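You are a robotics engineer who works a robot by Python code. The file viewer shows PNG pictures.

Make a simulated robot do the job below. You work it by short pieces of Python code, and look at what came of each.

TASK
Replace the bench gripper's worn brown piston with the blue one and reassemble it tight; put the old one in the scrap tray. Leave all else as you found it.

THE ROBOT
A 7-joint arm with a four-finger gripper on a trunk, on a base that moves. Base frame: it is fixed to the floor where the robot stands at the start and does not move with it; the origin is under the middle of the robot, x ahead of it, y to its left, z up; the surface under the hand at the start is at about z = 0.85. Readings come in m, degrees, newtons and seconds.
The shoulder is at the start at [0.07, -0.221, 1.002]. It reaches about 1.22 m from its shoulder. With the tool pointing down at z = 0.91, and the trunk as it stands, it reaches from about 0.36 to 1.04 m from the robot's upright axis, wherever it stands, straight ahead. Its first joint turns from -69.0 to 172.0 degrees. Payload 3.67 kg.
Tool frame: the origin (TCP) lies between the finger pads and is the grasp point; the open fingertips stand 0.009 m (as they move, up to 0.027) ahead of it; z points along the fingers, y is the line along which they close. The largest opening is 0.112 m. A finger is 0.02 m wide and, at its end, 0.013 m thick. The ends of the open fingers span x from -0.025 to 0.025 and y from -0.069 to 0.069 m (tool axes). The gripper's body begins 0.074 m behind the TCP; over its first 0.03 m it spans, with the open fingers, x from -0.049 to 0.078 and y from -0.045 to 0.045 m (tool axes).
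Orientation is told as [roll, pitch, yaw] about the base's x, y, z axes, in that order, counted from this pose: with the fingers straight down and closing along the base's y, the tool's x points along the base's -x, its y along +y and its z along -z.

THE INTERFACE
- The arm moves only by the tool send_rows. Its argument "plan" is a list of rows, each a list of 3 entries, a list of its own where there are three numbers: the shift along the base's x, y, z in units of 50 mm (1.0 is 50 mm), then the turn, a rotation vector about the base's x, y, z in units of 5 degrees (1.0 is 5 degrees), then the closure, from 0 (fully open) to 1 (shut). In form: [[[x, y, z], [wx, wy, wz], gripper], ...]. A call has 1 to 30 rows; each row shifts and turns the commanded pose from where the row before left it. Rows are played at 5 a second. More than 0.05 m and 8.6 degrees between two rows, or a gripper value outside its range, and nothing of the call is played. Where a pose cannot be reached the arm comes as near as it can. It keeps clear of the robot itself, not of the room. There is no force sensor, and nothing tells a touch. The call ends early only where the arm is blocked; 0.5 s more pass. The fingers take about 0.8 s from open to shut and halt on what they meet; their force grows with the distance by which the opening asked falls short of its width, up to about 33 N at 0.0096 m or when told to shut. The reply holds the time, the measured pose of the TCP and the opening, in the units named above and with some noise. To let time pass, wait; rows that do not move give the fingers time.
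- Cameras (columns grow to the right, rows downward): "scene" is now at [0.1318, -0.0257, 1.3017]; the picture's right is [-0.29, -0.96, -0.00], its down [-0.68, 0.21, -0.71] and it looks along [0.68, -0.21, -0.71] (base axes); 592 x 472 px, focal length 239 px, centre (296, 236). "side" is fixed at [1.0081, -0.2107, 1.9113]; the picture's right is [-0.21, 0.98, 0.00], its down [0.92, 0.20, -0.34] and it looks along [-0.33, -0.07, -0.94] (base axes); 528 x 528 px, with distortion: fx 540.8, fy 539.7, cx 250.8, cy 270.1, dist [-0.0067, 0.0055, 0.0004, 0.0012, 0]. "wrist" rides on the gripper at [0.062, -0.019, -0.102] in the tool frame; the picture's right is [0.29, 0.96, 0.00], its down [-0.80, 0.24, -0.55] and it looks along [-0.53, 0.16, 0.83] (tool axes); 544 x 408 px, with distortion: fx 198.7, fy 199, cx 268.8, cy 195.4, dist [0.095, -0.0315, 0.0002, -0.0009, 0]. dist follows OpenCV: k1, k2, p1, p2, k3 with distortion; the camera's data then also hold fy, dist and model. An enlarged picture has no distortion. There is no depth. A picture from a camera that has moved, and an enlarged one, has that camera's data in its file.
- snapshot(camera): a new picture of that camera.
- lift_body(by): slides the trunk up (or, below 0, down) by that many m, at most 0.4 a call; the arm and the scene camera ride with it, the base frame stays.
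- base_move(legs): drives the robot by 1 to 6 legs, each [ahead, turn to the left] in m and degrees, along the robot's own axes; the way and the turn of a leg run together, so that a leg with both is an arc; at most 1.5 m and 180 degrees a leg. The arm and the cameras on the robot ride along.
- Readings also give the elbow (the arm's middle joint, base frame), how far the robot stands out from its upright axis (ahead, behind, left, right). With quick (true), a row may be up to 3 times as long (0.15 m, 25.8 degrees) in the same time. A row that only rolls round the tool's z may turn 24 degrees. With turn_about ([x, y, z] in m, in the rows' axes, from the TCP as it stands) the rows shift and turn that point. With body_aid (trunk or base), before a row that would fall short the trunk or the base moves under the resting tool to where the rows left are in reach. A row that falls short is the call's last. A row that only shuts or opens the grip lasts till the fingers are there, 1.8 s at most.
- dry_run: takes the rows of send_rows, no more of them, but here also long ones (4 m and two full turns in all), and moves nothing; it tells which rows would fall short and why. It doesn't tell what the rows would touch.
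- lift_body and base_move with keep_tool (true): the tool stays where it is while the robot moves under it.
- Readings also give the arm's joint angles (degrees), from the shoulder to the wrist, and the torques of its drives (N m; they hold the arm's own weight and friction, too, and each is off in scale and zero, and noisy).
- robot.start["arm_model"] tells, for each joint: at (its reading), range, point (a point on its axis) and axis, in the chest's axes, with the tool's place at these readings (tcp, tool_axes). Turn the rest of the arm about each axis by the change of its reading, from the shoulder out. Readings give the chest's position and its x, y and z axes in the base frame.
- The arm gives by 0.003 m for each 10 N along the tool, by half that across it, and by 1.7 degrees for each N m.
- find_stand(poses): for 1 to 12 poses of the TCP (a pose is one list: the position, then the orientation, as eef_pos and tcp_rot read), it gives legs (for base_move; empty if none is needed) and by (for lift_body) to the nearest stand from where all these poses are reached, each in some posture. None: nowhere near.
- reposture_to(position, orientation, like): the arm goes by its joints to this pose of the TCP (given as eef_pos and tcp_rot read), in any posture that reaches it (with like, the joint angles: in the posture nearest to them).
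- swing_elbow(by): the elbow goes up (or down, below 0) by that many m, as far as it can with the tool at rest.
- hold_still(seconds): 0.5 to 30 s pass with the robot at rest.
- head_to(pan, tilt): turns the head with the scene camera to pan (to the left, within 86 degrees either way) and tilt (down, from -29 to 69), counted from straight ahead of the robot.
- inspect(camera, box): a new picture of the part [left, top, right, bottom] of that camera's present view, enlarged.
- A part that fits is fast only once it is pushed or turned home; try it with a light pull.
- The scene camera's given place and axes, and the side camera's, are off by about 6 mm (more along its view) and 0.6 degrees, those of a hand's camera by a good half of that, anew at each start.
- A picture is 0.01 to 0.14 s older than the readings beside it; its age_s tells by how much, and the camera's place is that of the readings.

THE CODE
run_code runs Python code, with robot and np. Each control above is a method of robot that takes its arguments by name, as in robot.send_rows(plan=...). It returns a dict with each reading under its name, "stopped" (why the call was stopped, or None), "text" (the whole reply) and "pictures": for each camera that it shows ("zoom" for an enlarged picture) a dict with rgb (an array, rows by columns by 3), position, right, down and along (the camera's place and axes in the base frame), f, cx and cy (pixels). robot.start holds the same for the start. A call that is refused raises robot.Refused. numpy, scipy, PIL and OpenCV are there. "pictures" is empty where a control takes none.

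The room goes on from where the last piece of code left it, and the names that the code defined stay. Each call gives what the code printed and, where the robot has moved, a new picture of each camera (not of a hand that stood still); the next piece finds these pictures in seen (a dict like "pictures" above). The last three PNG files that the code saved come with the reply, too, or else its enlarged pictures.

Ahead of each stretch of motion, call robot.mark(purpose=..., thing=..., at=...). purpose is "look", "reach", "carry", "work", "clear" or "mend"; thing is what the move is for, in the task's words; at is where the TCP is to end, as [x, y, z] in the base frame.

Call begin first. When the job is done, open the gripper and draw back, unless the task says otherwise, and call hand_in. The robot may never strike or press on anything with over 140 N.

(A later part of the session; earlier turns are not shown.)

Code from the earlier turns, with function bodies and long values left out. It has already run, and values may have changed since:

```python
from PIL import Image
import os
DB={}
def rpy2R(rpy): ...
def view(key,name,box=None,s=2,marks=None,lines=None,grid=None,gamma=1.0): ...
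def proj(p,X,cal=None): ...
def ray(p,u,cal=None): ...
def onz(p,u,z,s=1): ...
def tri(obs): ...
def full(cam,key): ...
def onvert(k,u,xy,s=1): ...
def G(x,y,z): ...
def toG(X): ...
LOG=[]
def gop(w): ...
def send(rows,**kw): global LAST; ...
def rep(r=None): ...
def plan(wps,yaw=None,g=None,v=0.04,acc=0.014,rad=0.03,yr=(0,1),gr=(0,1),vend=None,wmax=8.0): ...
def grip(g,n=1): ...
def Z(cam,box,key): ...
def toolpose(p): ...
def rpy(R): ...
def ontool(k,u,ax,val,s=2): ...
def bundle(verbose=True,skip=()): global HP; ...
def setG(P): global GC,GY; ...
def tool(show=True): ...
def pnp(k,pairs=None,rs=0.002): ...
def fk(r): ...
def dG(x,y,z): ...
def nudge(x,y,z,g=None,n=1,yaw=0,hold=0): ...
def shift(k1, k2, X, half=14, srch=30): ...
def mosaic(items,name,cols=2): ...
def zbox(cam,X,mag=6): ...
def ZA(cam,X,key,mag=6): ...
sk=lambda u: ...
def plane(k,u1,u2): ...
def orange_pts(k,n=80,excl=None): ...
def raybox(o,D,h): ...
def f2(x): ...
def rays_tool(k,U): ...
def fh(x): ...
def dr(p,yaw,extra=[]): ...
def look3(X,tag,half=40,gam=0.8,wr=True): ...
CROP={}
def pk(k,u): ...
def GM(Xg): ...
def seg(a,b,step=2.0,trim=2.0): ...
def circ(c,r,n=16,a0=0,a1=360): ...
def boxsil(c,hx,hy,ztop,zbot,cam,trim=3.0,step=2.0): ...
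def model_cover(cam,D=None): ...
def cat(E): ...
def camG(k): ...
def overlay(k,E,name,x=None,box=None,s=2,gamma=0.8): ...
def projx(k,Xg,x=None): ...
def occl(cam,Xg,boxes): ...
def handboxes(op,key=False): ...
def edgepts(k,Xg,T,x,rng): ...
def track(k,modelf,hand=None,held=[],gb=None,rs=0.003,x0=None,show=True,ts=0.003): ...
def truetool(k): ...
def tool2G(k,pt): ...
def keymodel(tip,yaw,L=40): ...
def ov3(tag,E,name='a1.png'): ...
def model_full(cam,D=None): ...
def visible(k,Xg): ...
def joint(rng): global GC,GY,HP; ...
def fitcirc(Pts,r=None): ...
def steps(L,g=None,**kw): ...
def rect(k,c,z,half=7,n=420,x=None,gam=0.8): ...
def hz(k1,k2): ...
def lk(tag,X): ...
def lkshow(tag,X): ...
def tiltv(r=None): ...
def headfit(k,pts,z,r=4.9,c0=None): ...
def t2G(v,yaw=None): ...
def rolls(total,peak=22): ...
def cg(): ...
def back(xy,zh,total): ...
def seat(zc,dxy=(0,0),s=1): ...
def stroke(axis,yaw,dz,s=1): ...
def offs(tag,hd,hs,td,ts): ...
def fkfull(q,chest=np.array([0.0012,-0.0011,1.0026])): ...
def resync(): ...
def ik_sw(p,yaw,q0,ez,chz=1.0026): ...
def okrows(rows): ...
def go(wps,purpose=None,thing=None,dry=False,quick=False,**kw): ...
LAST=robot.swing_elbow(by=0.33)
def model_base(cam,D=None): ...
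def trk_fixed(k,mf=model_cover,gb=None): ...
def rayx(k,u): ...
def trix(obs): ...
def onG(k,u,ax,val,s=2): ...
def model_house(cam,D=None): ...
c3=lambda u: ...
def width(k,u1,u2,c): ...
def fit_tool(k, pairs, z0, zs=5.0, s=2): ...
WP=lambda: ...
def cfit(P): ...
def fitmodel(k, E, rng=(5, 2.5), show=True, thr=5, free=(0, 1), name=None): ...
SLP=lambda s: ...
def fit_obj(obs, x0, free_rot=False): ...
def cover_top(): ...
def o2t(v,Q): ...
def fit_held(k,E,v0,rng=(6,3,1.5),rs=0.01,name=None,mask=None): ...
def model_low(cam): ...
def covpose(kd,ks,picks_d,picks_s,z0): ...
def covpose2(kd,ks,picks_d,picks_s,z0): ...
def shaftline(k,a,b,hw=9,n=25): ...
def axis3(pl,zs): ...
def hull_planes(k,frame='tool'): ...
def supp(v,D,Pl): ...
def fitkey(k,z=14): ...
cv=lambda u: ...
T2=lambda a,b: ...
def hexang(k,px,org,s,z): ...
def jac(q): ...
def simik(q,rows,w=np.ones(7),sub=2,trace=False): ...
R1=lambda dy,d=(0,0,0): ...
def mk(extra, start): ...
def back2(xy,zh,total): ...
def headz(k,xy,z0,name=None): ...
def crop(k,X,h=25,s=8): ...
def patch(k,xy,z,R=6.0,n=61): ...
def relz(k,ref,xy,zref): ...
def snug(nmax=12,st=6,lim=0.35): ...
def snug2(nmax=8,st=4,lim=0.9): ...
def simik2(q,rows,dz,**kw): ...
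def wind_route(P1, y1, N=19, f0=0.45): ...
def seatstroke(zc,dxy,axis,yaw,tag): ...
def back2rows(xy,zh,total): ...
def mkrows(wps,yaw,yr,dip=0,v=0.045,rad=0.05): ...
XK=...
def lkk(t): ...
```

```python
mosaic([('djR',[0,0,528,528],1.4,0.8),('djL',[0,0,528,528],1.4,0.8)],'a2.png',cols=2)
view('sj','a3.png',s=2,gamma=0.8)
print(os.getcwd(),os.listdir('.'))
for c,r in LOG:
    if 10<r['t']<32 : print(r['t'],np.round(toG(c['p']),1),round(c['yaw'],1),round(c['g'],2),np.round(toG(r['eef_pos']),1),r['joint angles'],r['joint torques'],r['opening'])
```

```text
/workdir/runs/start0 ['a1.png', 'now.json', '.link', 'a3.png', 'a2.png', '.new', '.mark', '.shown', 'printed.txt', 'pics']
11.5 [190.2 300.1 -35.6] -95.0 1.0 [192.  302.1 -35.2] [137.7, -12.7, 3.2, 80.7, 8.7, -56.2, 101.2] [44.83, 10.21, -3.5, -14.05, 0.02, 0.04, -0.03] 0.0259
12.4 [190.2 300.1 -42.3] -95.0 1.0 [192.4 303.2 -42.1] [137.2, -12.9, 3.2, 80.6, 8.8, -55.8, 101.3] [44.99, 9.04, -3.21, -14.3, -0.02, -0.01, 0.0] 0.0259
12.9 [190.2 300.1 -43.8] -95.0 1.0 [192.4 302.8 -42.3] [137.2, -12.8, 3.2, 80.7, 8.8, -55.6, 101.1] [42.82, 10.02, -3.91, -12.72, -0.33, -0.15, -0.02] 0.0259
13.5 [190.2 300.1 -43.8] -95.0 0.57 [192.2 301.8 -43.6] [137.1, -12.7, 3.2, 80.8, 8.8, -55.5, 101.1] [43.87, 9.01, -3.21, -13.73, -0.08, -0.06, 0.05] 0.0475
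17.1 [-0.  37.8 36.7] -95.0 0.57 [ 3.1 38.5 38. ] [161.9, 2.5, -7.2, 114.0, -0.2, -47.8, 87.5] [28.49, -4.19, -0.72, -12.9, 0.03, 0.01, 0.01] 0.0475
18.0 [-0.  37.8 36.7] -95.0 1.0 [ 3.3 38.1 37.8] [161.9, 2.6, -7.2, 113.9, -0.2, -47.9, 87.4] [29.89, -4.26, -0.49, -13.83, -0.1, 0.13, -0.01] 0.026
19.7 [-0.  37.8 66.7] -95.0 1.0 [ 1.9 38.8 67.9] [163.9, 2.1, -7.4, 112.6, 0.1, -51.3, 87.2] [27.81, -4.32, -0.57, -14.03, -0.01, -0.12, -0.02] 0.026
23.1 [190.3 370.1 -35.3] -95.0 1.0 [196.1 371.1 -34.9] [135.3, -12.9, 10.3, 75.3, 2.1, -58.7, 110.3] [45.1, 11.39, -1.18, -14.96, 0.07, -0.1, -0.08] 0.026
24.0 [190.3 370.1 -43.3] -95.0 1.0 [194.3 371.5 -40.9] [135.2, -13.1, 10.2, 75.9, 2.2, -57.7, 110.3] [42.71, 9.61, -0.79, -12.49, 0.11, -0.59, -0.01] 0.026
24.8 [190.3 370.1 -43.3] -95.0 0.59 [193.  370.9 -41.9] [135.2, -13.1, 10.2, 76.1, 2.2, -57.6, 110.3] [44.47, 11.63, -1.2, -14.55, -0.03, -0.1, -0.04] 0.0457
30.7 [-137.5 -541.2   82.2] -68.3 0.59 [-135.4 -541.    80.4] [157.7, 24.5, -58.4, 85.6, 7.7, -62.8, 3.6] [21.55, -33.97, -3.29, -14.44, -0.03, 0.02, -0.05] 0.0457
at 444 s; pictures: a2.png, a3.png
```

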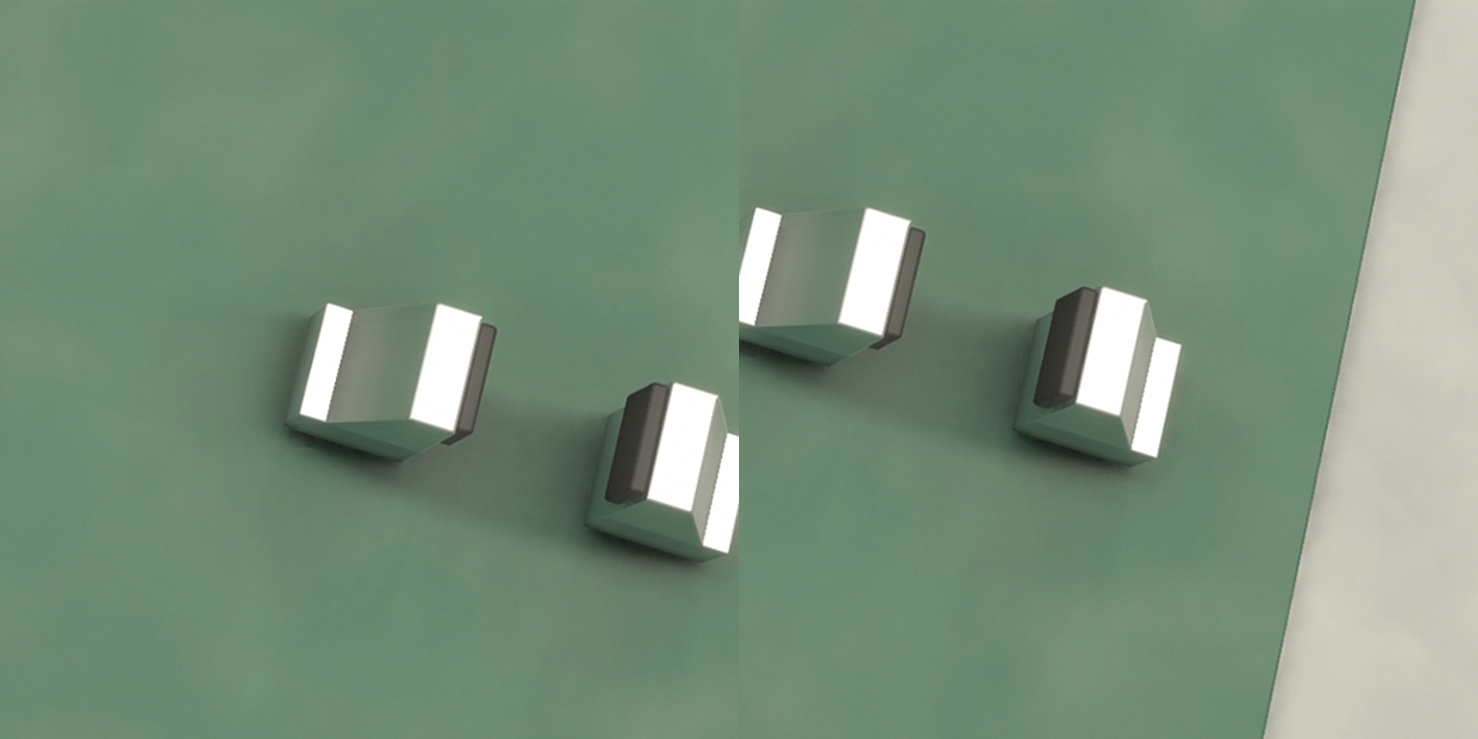

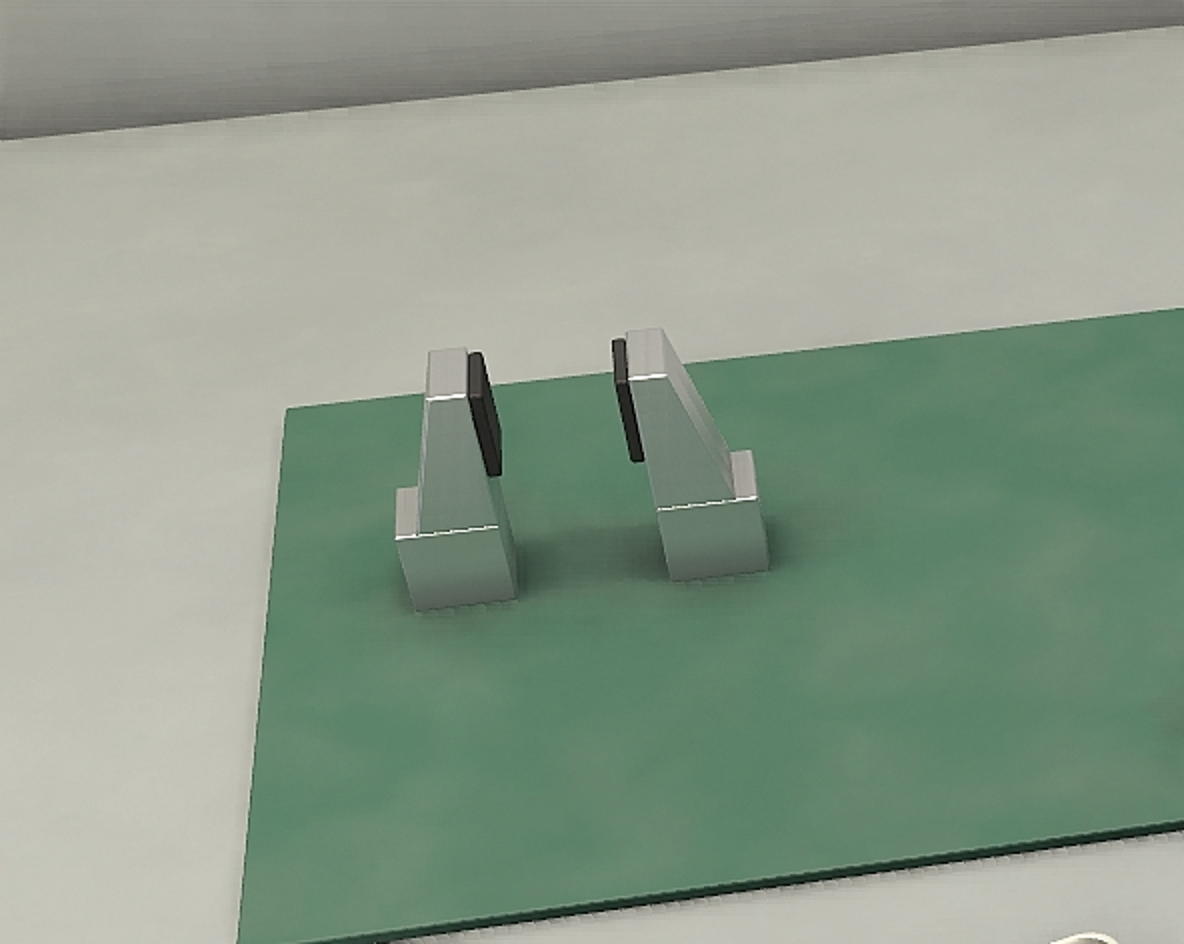

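```python
f=lambda u:np.array(u)/1.4; fl=lambda u:(np.array(u)-[739,0])/1.4; h=lambda u:np.array(u)/2
print('R top',[np.round(trix([('djR',f(a)),('sj',h(b))]),1) for a,b in [((439,304),(667,376)),((481,317),(629,379)),((455,432),(626,331)),((411,419),(663,329))]])
print('R sh',[np.round(trix([('djR',f(a)),('sj',h(b))]),1) for a,b in [((328,304),(758,497)),((300,413),(752,451))]])
print('L top',[np.round(trix([('djL',fl(a)),('sj',h(b))]),1) for a,b in [((1102,287),(466,396)),((1147,299),(427,399)),((1120,415),(429,351)),((1077,403),(466,348))]])
print('L sh',[np.round(trix([('djL',fl(a)),('sj',h(b))]),1) for a,b in [((1181,344),(396,539)),((1157,458),(396,490))]])
print('R bottom',[np.round(onG('djR',u,2,-77,1.4),1) for u in [(287,425),(401,461)]],[np.round(onG('sj',u,2,-77,2),1) for u in [(672,581),(769,570)]])
print('L bottom',[np.round(onG('djL',np.array(u)-[739,0],2,-77,1.4),1) for u in [(1015,430),(1135,466)]],[np.round(onG('sj',u,2,-77,2),1) for u in [(416,610),(517,599)]])
print(list(DB.keys())[:60])
for c,r in LOG[:4]: print(r['t'],np.round(toG(c['p']),1),round(c['yaw'],1),round(c['g'],2),np.round(toG(r['eef_pos']),1),r['joint angles'],r['joint torques'],r['opening'])
```

```text
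R top [array([178.1, 303.9, -12.3]), array([178.2, 313.5, -12. ]), array([203.4, 313.5, -11.6]), array([203.5, 303.8, -12.2])]
R sh [array([178.1, 285.9, -51.7]), array([203.1, 285.9, -52. ])]
L top [array([179.4, 355.9, -12.3]), array([179.1, 365.7, -11.8]), array([204.4, 365.4, -11.7]), array([204.6, 356. , -12.1])]
L sh [array([179. , 383.2, -52. ]), array([204.5, 383.6, -52.1])]
R bottom [array([202.7, 286.2, -77. ]), array([202.8, 312.9, -77. ])] [array([181.3, 314.2, -77. ]), array([180.8, 287. , -77. ])]
L bottom [array([204.2, 356.1, -77. ]), array([203.9, 383.6, -77. ])] [array([182.6, 384.7, -77. ]), array([181.9, 357.1, -77. ])]
['s0', 'd0', 'w0', 'wf0', 'wf1', 's0p', 'd0p', 's0k', 'S0', 'D0', 'w1', 'wf2', 's1f', 'w2', 's2', 'w3', 't', 's3', 's4', 'sm1', 'dm1', 'sm2', 'dm2', 'd1', 't2', 'w4', 's5', 'w5', 's6', 'w6', 'd2', 'dk', 'sk', 'wk1', 'dk1', 'wk2', 'dk2', 'sk2', 'wk3', 'dk3', 'sk3', 'wk4', 'dk4', 'sk4', 'wk5', 'sA', 'dA', 'wA', 'wB', 'sB', 'dB', 'wB2', 'wC', 'dC', 'sC', 'wD', 'dD', 'sD', 'wE', 'dE']
4.0 [ -3.6 -38.4 118.2] -95.0 0.55 [ -3.  -37.6 119. ] [160.1, -13.2, -29.9, 109.3, 24.1, -61.3, 57.5] [27.67, 0.42, -7.14, -13.79, -0.11, -0.1, 0.0] 0.0499
5.4 [  0.1 -36.6  37.5] -95.0 0.55 [ -0.  -35.8  38.5] [155.6, -11.5, -27.7, 113.2, 26.5, -52.5, 56.2] [29.52, -0.28, -6.81, -12.64, 0.06, 0.04, -0.02] 0.0499
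6.0 [  2.1 -36.6  36.5] -95.0 0.7 [  2.5 -36.6  36.2] [155.3, -11.4, -27.7, 112.8, 26.5, -52.5, 56.3] [30.55, -0.35, -6.99, -12.28, 0.08, 0.04, -0.06] 0.0338
6.6 [  2.1 -36.6  36.5] -95.0 1.0 [  2.1 -36.9  36.1] [155.3, -11.3, -27.7, 112.8, 26.5, -52.5, 56.2] [30.77, -1.12, -7.07, -13.19, 0.0, 0.21, 0.02] 0.0259
at 444 s; pictures: none, as the robot has not moved
```

```python
for k in ['s0','d0','w1','w2','w3','w4','w5','w6','s2','s3','s4','d1','d2']:
    p=DB[k]; print(k,p.get('cam'),np.round(toG(p['cmd']['p']),1) if 'cmd' in p else None,round(p['f']),p['rgb'].shape)
mosaic([('d0',[0,0,528,528],1.4,0.8),('s0',[32,0,560,472],1.4,0.8)],'a2.png',cols=2)
mosaic([('w2',[0,0,544,408],1.4,0.8),('w3',[0,0,544,408],1.4,0.8),('w4',[0,0,544,408],1.4,0.8),('w5',[0,0,544,408],1.4,0.8)],'a3.png',cols=2)
```

```text
s0 scene None 1429 (472, 592, 3)
d0 side None 3235 (528, 528, 3)
w1 wrist [ -3.6 -38.4 118.2] 510 (410, 544, 3)
w2 wrist [  0.1 -36.6  37.5] 372 (410, 544, 3)
w3 wrist [  2.1 -36.6  36.5] 372 (410, 544, 3)
w4 wrist [-0.  37.8 36.7] 372 (410, 544, 3)
w5 wrist [-0.  37.8 36.7] 488 (410, 544, 3)
w6 wrist [-0.  37.8 66.7] 488 (410, 544, 3)
s2 scene [  0.1 -36.6  37.5] 1429 (472, 592, 3)
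s3 scene [  2.1 -36.6  36.5] 1429 (472, 592, 3)
s4 scene [  1.4 -36.6  66.5] 1429 (472, 592, 3)
d1 side [190.2 300.1 -35.6] 3235 (528, 528, 3)
d2 side [190.3 370.1 -43.3] 3235 (528, 528, 3)
at 444 s; pictures: a2.png, a3.png
```

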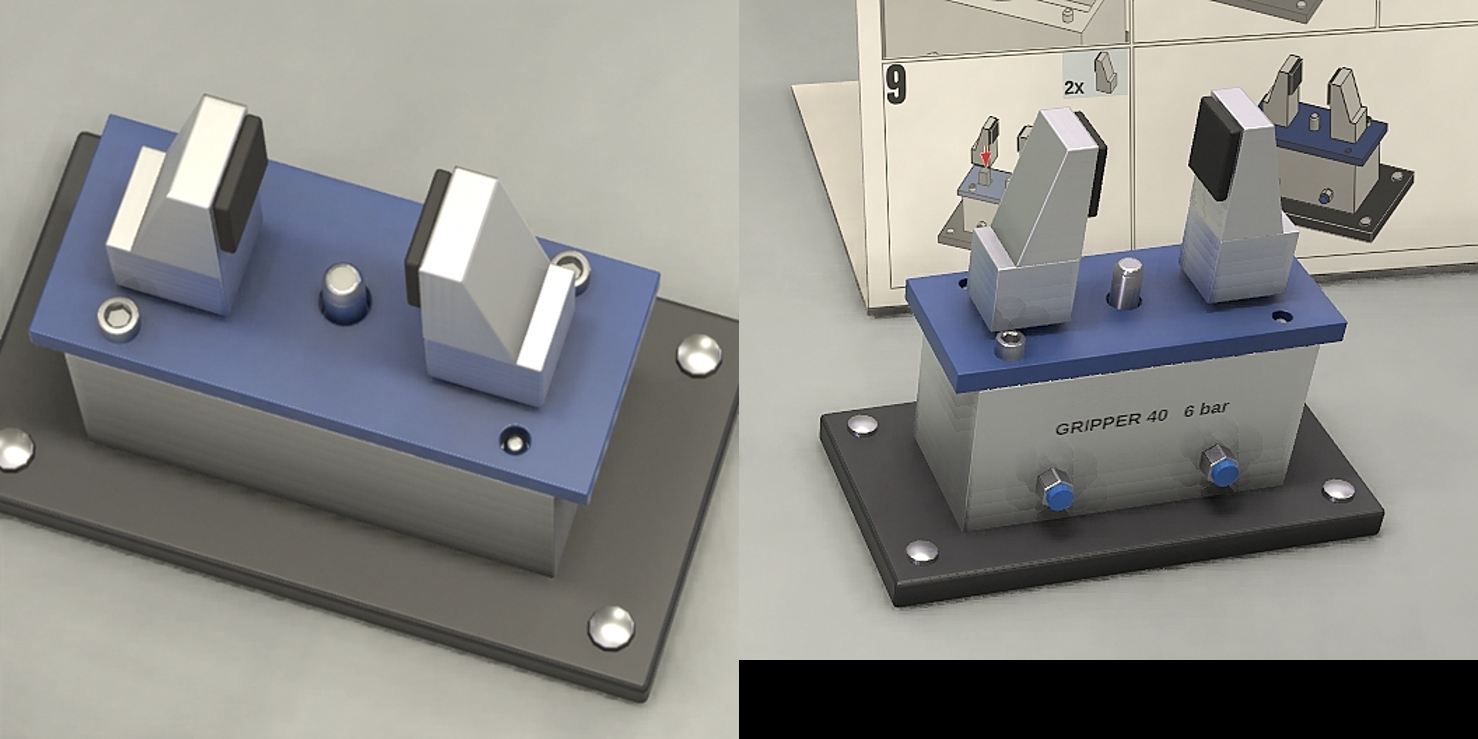

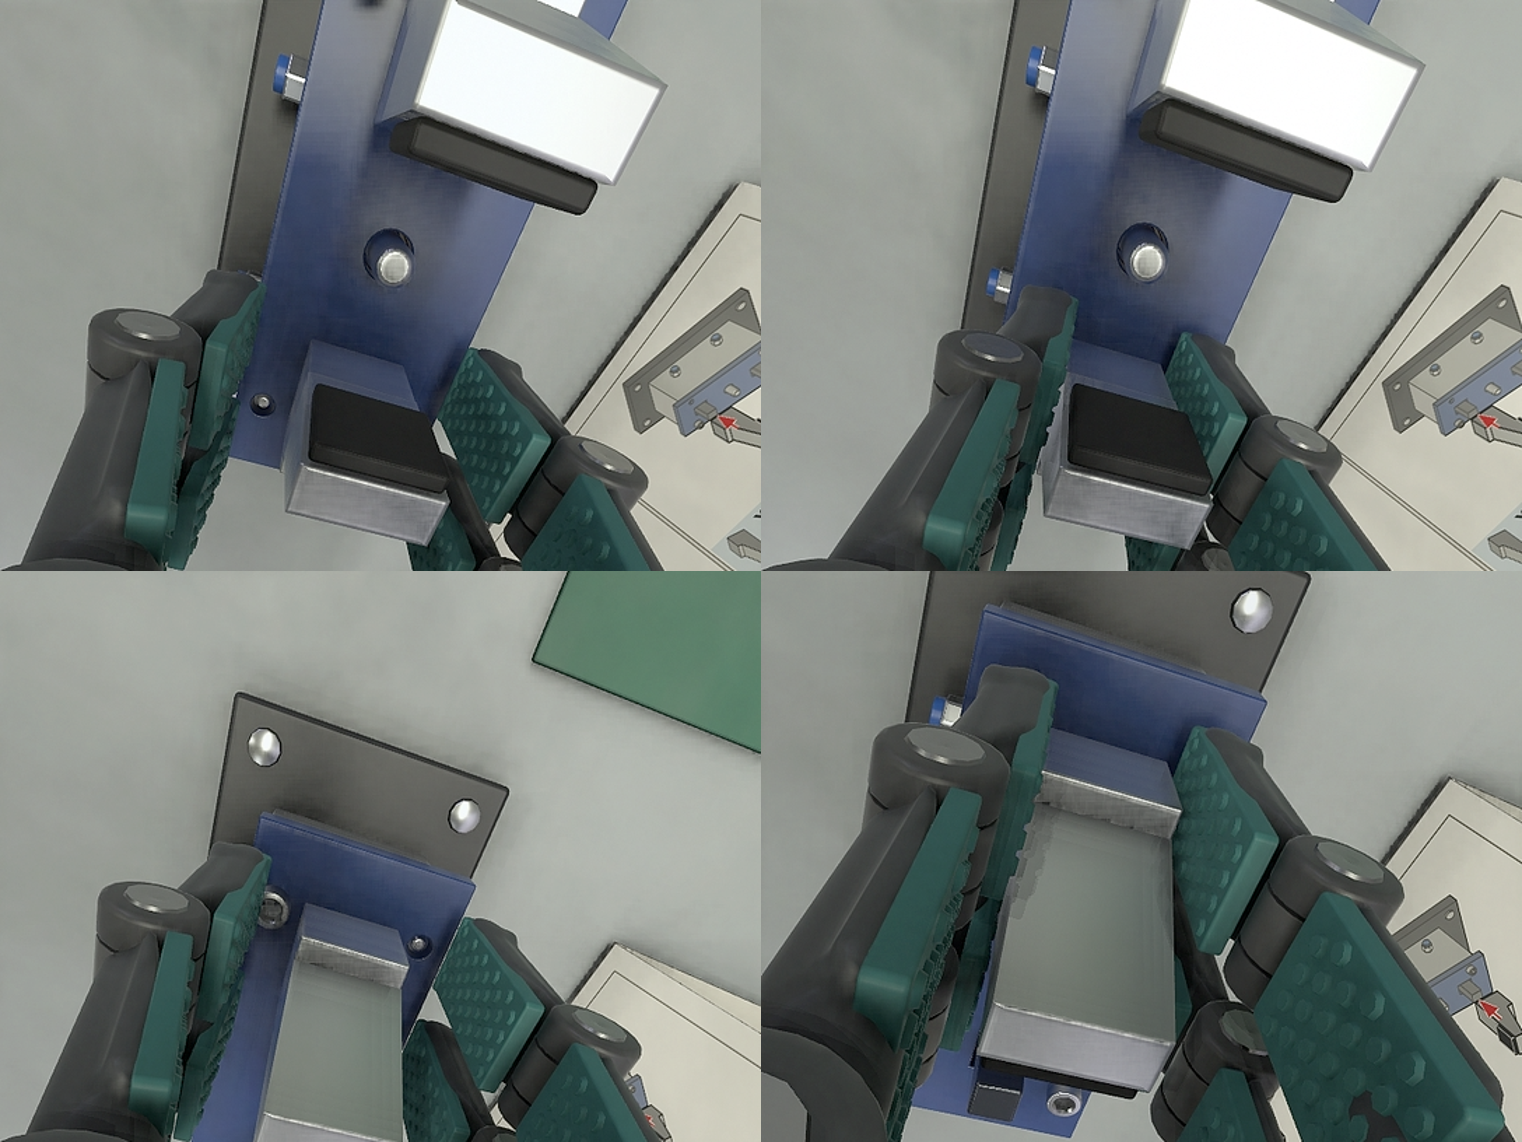

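```python
f=lambda u:np.array(u)/1.4; hs=lambda u:(np.array(u)-[739,0])/1.4+[32,0]
print('R0 top',[np.round(trix([('d0',f(a)),('s0',hs(b))]),1) for a,b in [((204,95),(1275,124)),((247,106),(1243,128)),((213,208),(1211,90)),((169,197),(1241,87))]])
print('L0 top',[np.round(trix([('d0',f(a)),('s0',hs(b))]),1) for a,b in [((455,167),(1099,146)),((498,178),(1067,150)),((463,281),(1041,110)),((420,269),(1072,107))]])
print('R0 side only',[np.round(onG('d0',u,2,67.5,1.4),1) for u in [(204,95),(247,106),(213,208),(169,197)]])
print('L0 side only',[np.round(onG('d0',u,2,67.5,1.4),1) for u in [(455,167),(498,178),(463,281),(420,269)]])
print('R0 sh',[np.round(onG('d0',u,2,27.5,1.4),1) for u in [(142,145),(107,244)]],'L0 sh',[np.round(onG('d0',u,2,27.5,1.4),1) for u in [(576,269),(541,372)]])
ZA('side',G(0,0,10),'dP'); ZA('scene',G(0,0,10),'sP')
view('dP','a2.png',box=[30,110,500,400],s=3,gamma=0.7); view('sP','a3.png',box=[110,130,480,340],s=3.6,gamma=0.7)
```

```text
R0 top [array([-12.3, -34.1,  66.9]), array([-12.4, -23.9,  66.9]), array([ 12.7, -23.5,  66.9]), array([ 12.9, -33.7,  66.6])]
L0 top [array([-12.3,  23.7,  66.6]), array([-12.4,  33.7,  66.6]), array([12.8, 33.5, 66.7]), array([12.7, 23.5, 66.6])]
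R0 side only [array([-11.9, -33.7,  67.5]), array([-12.2, -23.9,  67.5]), array([ 13. , -23.2,  67.5]), array([ 13.4, -33.2,  67.5])]
L0 side only [array([-11.9,  23.9,  67.5]), array([-12.2,  33.6,  67.5]), array([13.1, 33.7, 67.5]), array([13.2, 24. , 67.5])]
R0 sh [array([-12.4, -51.7,  27.5]), array([ 13. , -51.3,  27.5])] L0 sh [array([-12.6,  51.6,  27.5]), array([13.5, 51.4, 27.5])]
at 444 s; pictures: a2.png, a3.png
```

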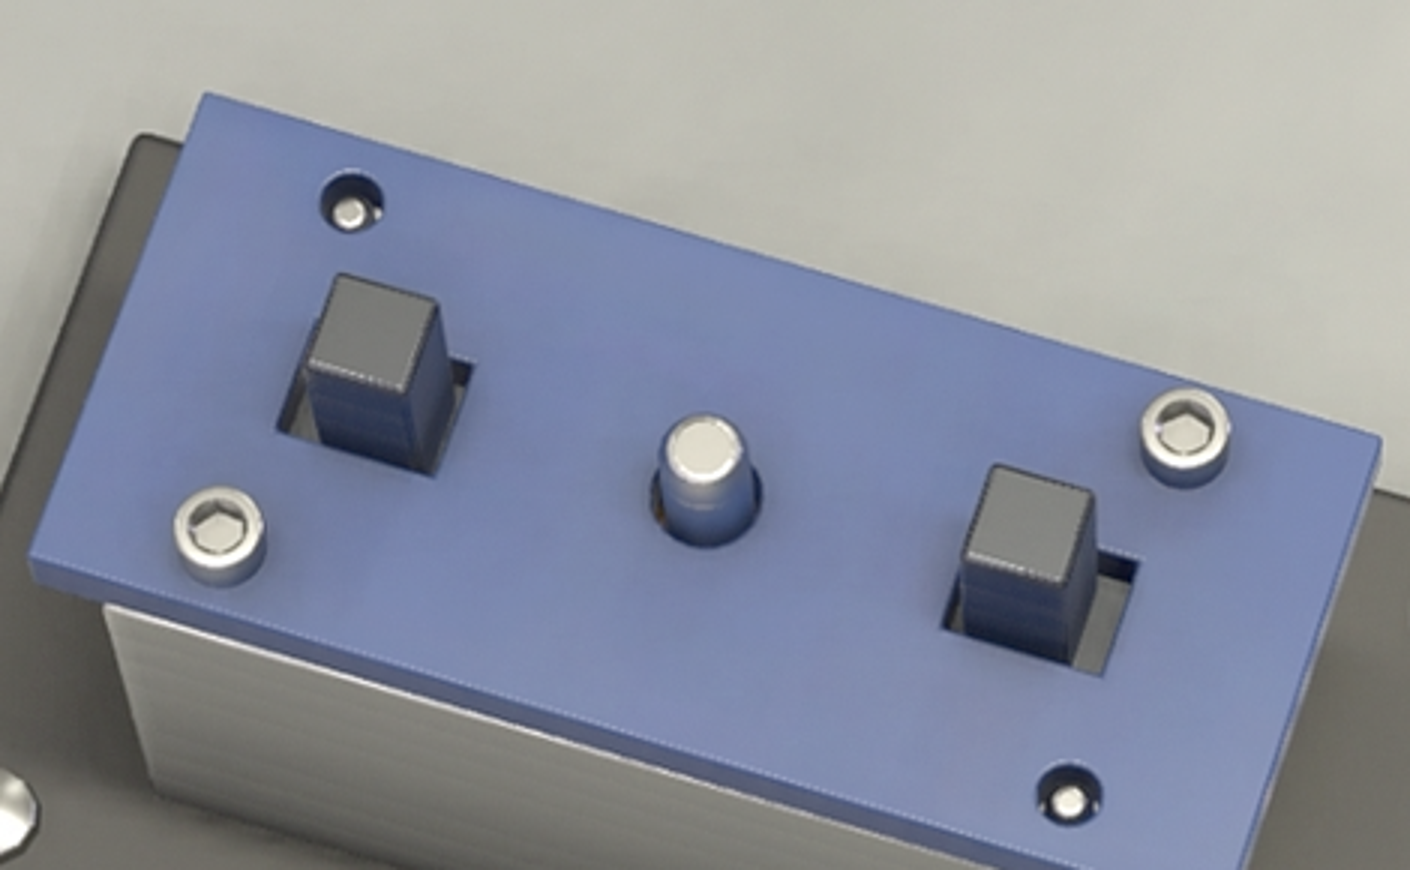

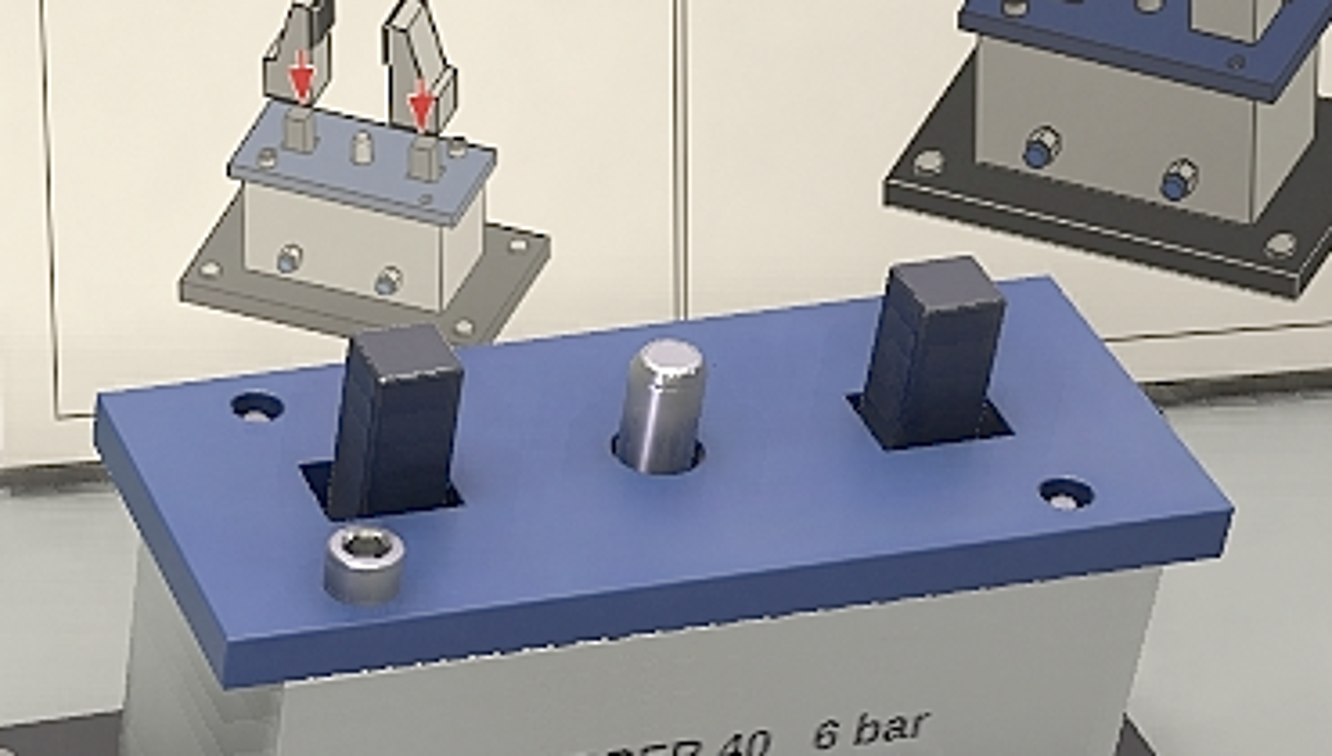

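```python
fd=lambda u:np.array(u)/3+[30,110]; fs=lambda u:np.array(u)/3.6+[110,130]
PR=[trix([('dP',fd(a)),('sP',fs(b))]) for a,b in [((340,273),(1005,303)),((440,298),(921,310)),((405,390),(888,262)),((307,364),(972,256))]]
PL_=[trix([('dP',fd(a)),('sP',fs(b))]) for a,b in [((994,464),(463,370)),((1095,489),(373,378)),((1062,584),(349,331)),((960,558),(436,323))]]
print(np.round(PR,1),np.mean(PR,0)); print(np.round(PL_,1),np.mean(PL_,0))
for k in ['dA','sA','dB','sB','dC','sC','s4','s5','s6','d2']:
    p=DB[k]; print(k,np.round(toG(p['cmd']['p']),1),np.round(proj(k,G(0,-37,20))),np.round(proj(k,G(0,37,20))))
def sq(k,c,h,z): 
    P=[proj(k,G(c[0]+a*h[0],c[1]+b*h[1],z)) for a,b in [(-1,-1),(1,-1),(1,1),(-1,1),(-1,-1)]]; return P
ims=[]
for k in ['dA','dP']:
    for c in [(0.2,-37.5),(0.2,37.5)]:
        u=np.round(proj(k,G(c[0],c[1],20))).astype(int)
        ims.append(view(k,'_t.png',box=[u[0]-40,u[1]-40,u[0]+40,u[1]+40],s=5,gamma=0.7,lines=[sq(k,c,(6,6),19.8)]))
os.remove('_t.png'); M=Image.new('RGB',(1600,400))
for i,im in enumerate(ims): M.paste(im,(400*i,0))
M.save('a2.png')
```

```text
[[ -5.7 -42.1  19.3]
 [ -5.8 -30.6  19.9]
 [  5.5 -30.8  20.2]
 [  5.4 -42.1  19.6]] [ -0.1589 -36.3839  19.7423]
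[[-5.4 31.2 19.4]
 [-5.5 42.7 20. ]
 [ 5.7 42.4 19.9]
 [ 5.8 30.9 19.4]] [ 0.1743 36.7953 19.6673]
dA [ 21.  -47.8 134.7] [314. 201.] [536. 265.]
sA [ 21.  -47.8 134.7] [298. 238.] [147. 258.]
dB [ 20.7 -49.1 126.2] [314. 201.] [536. 265.]
sB [ 20.7 -49.1 126.2] [298. 240.] [146. 259.]
dC [ 20.7 -49.1 126.2] [314. 201.] [536. 265.]
sC [ 20.7 -49.1 126.2] [298. 240.] [146. 259.]
s4 [  1.4 -36.6  66.5] [347. 288.] [196. 307.]
s5 [-0.  37.8 36.7] [346. 228.] [195. 248.]
s6 [-0.  37.8 66.7] [347. 288.] [196. 307.]
d2 [190.3 370.1 -43.3] [134. 160.] [356. 224.]
at 444 s; pictures: a2.png
```

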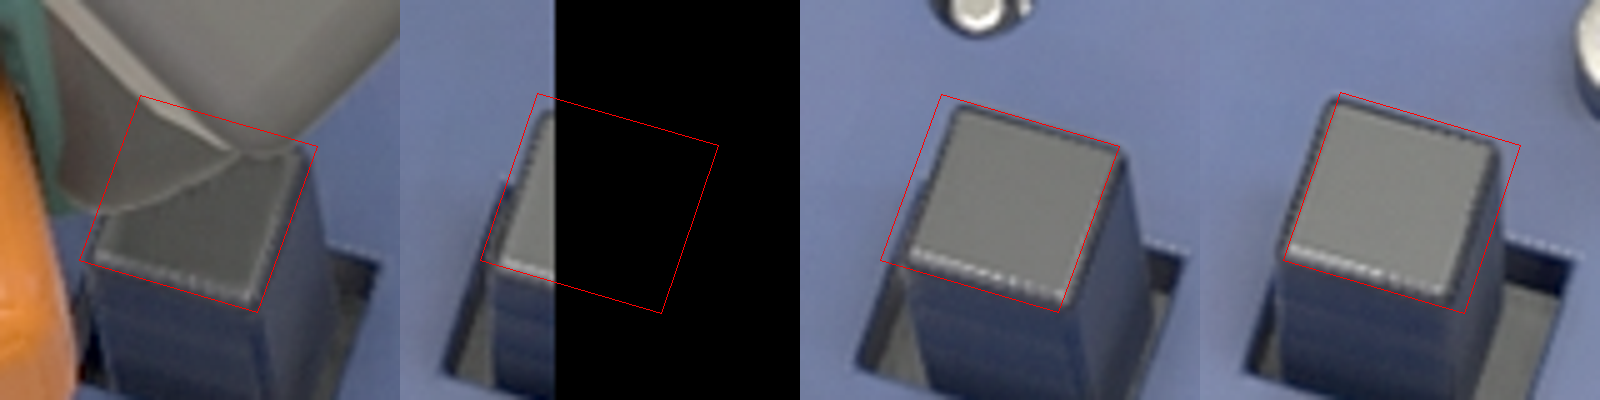

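```python
robot.mark(purpose='clear',thing='hex key',at=[float(v) for v in G(-130.4,-535,52)])
steps([(0,0,1.5,0)],g=gop(44))
go([G(-130.4,-535,125),G(60,0,150),G(191.2,301.5,70),G(191.2,301.5,-12)],'reach','right jaw',yaw=-95.1,g=gop(48),yr=(0.12,0.7),v=0.048,rad=0.05)
tool()
Z('wrist',[180,110,390,268],'wj1'); ZA('side',G(191,300,-30),'dj1'); ZA('scene',G(191,300,-30),'sj1')
view('wj1','a1.png',s=2.4,gamma=0.8); mosaic([('dj1',[0,0,528,528],1.4,0.8),('sj1',[32,0,560,472],1.4,0.8)],'a2.png',cols=2)
```

```text
t 445.0 stop None | cmdG [-130.4 -535.    52. ] yaw -68.2 | measG [-129.2 -534.4   52.9] [-0.1, 0.0, -67.6] open 0.0441
   q [156.9, 25.1, -57.0, 87.4, 7.5, -59.7, 3.6] tau [22.59, -33.62, -2.77, -14.53, -0.02, -0.03, -0.04] chest z 1.0025
t 451.2 stop None | cmdG [191.2 301.5 -12. ] yaw -95.1 | measG [192.3 305.  -10.3] [0.0, -0.1, -94.7] open 0.0476
   q [139.0, -13.0, 3.2, 79.5, 8.7, -58.8, 101.1] tau [43.49, 9.92, -3.03, -14.15, 0.07, 0.02, -0.05] chest z 1.0024
   tool G [191.22 303.92  -8.65] rpy [ -0.03  -0.17 -94.71]  minus cmd [0.02 2.42 3.35]
at 451 s; pictures: scene, wrist, side, a1.png, a2.png
```

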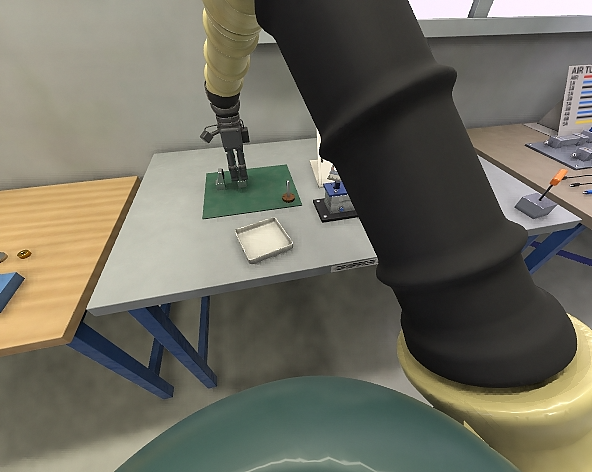

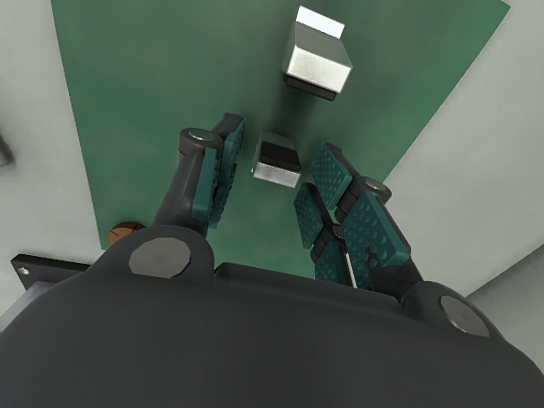

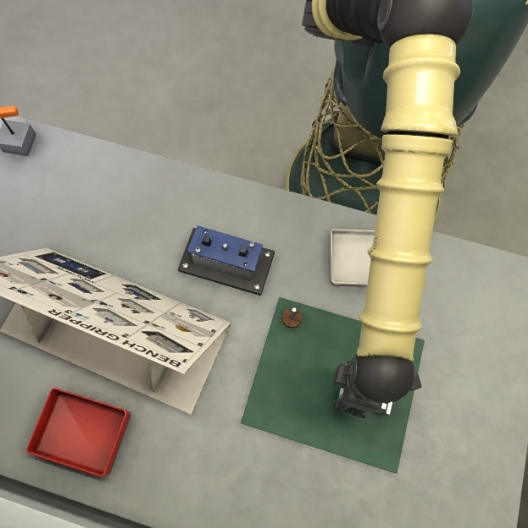

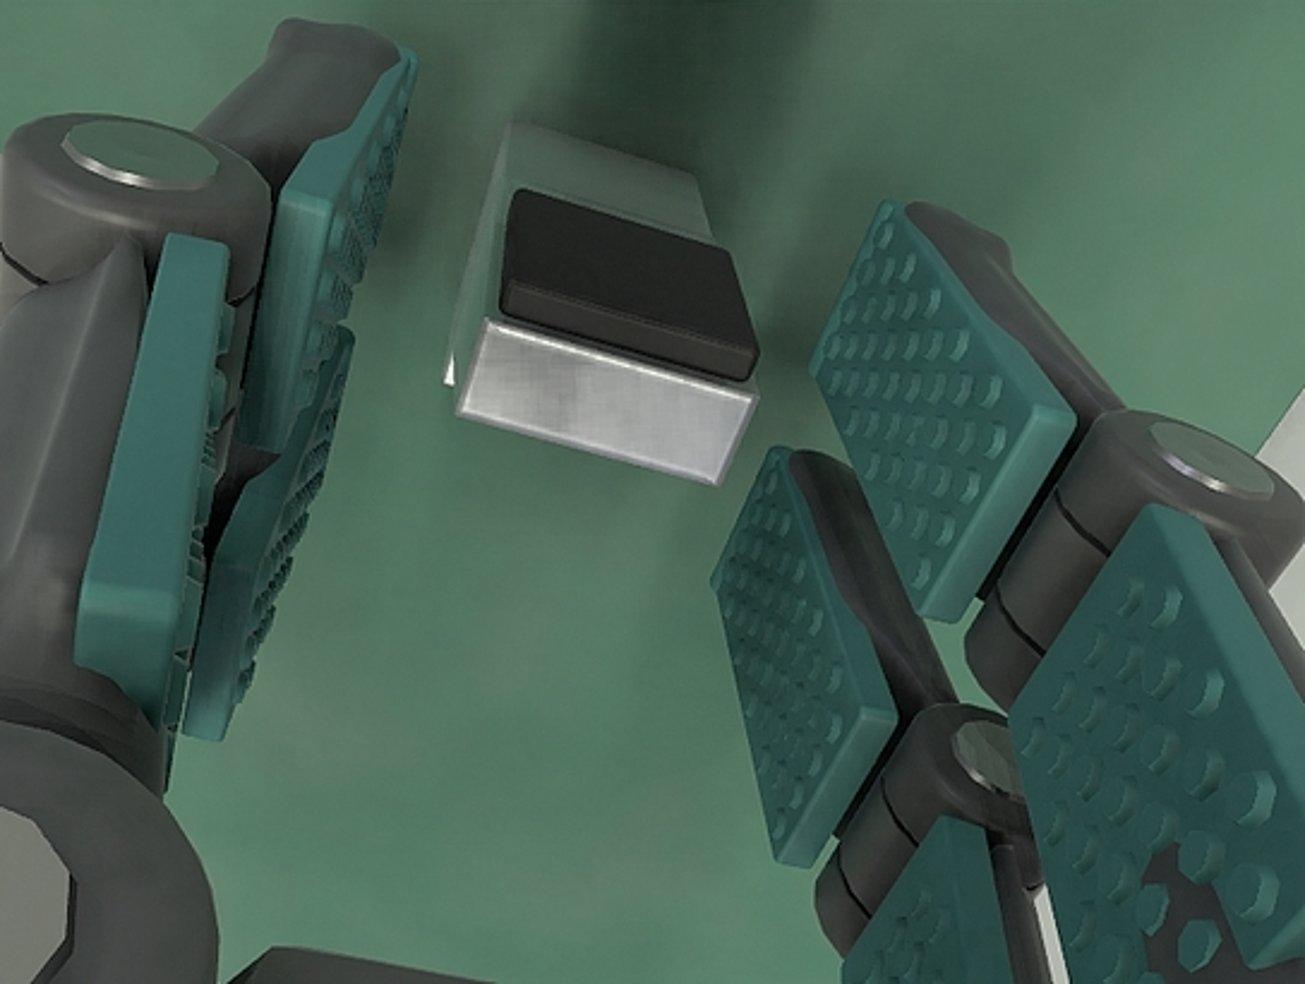

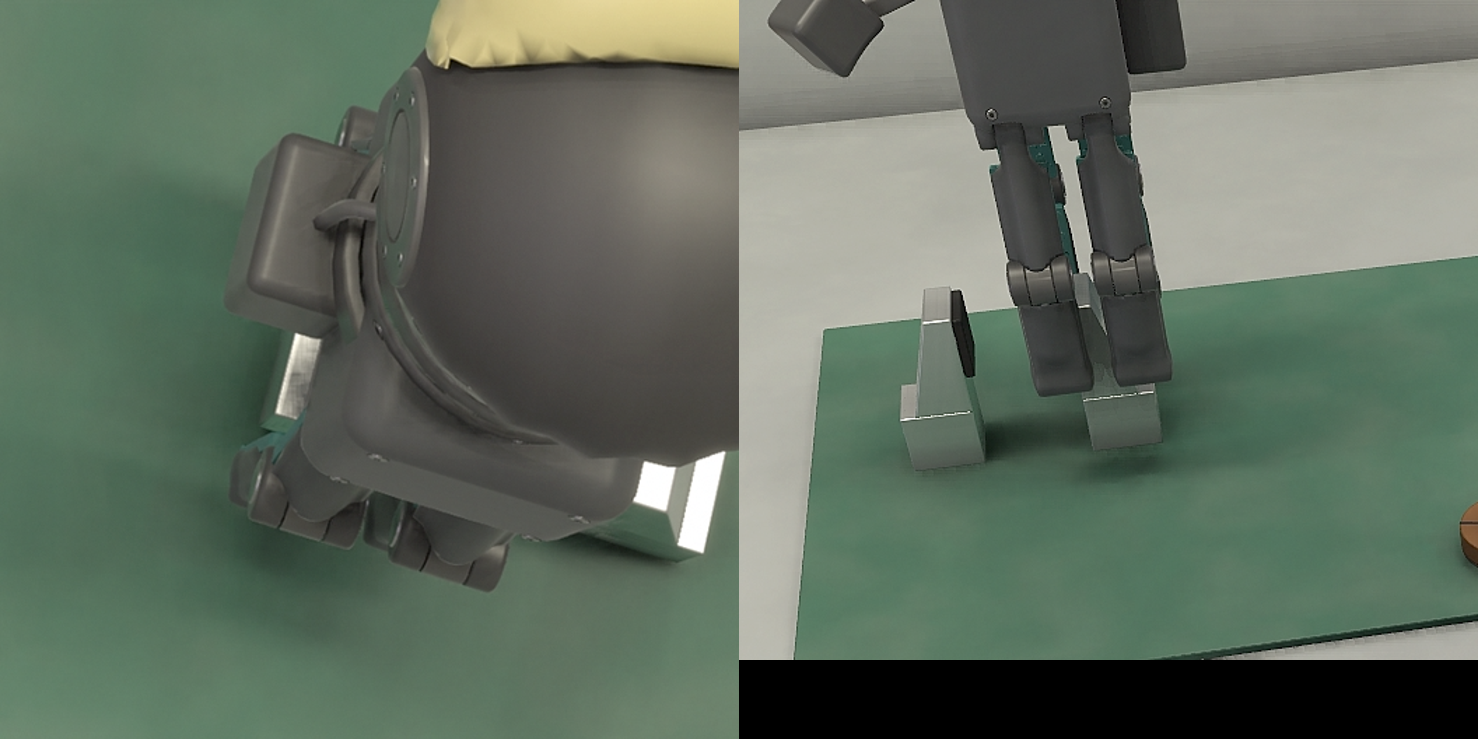

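```python
v=fit_tool('wj1',[((485,317),(-12.7,13.8,65)),((758,393),(12.7,13.8,65)),((722,488),(12.7,4,65)),((454,414),(-12.7,4,65)),((508,122),(-12.8,13.8,0)),((695,173),(12.8,13.8,0)),((444,384),(-12.8,-13.8,25))],66,zs=3,s=2.4)
```

```text
wj1 origin in tool [-2.36 -0.23 65.8 ] yaw 0.03 rms 1.15
at 451 s; pictures: none, as the robot has not moved
```

```python
robot.mark(purpose='reach',thing='right jaw',at=[float(v) for v in G(191,299.3,-43)])
go([G(191.0,299.3,-43)],g=gop(38),v=0.012,acc=0.005)
grip(1.0)
Z('wrist',[200,110,360,230],'wj2')
if 0.024<LAST['opening']<0.028:
    go([G(191,299.3,30),G(60,80,88),G(0.5,-35,86),G(0.5,-35,58.5)],'carry','right jaw',v=0.04,rad=0.04)
    Z('wrist',[190,100,370,235],'wj3'); Z('wrist',[170,0,400,172],'wj3b'); ZA('side',G(0,-30,25),'dj3'); ZA('scene',G(0,-30,25),'sj3')
    mosaic([('wj2',[0,0,544,408],1.4,0.8),('wj3',[0,0,544,408],1.4,0.8)],'a1.png',cols=2)
    view('dj3','a2.png',box=[130,130,400,400],s=4,gamma=0.7); view('sj3','a3.png',box=[170,110,420,330],s=4.5,gamma=0.7)
```

```text
t 452.5 stop None | cmdG [191.  299.3 -43. ] yaw -95.1 | measG [192.8 298.  -41. ] [-0.2, -0.2, -94.6] open 0.0384
   q [137.4, -12.8, 2.9, 80.7, 8.8, -56.1, 100.5] tau [44.86, 9.45, -2.67, -13.92, 0.0, -0.01, -0.01] chest z 1.0024
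t 453.3 stop None | cmdG [191.  299.3 -43. ] yaw -95.1 | measG [191.8 299.  -41.9] [-0.2, -0.2, -94.6] open 0.026
   q [137.3, -12.9, 2.9, 80.6, 8.8, -56.2, 100.6] tau [44.21, 9.44, -2.96, -13.64, -0.01, -0.05, -0.08] chest z 1.0024
t 456.6 stop None | cmdG [  0.5 -35.   58.5] yaw -95.1 | measG [  1.7 -37.6  62.8] [-0.2, -0.2, -94.6] open 0.026
   q [163.7, 6.4, -12.9, 111.6, -3.4, -51.3, 82.5] tau [27.89, -9.23, -0.02, -13.76, -0.15, -0.03, -0.06] chest z 1.002
at 457 s; pictures: scene, wrist, side, a1.png, a2.png, a3.png
```

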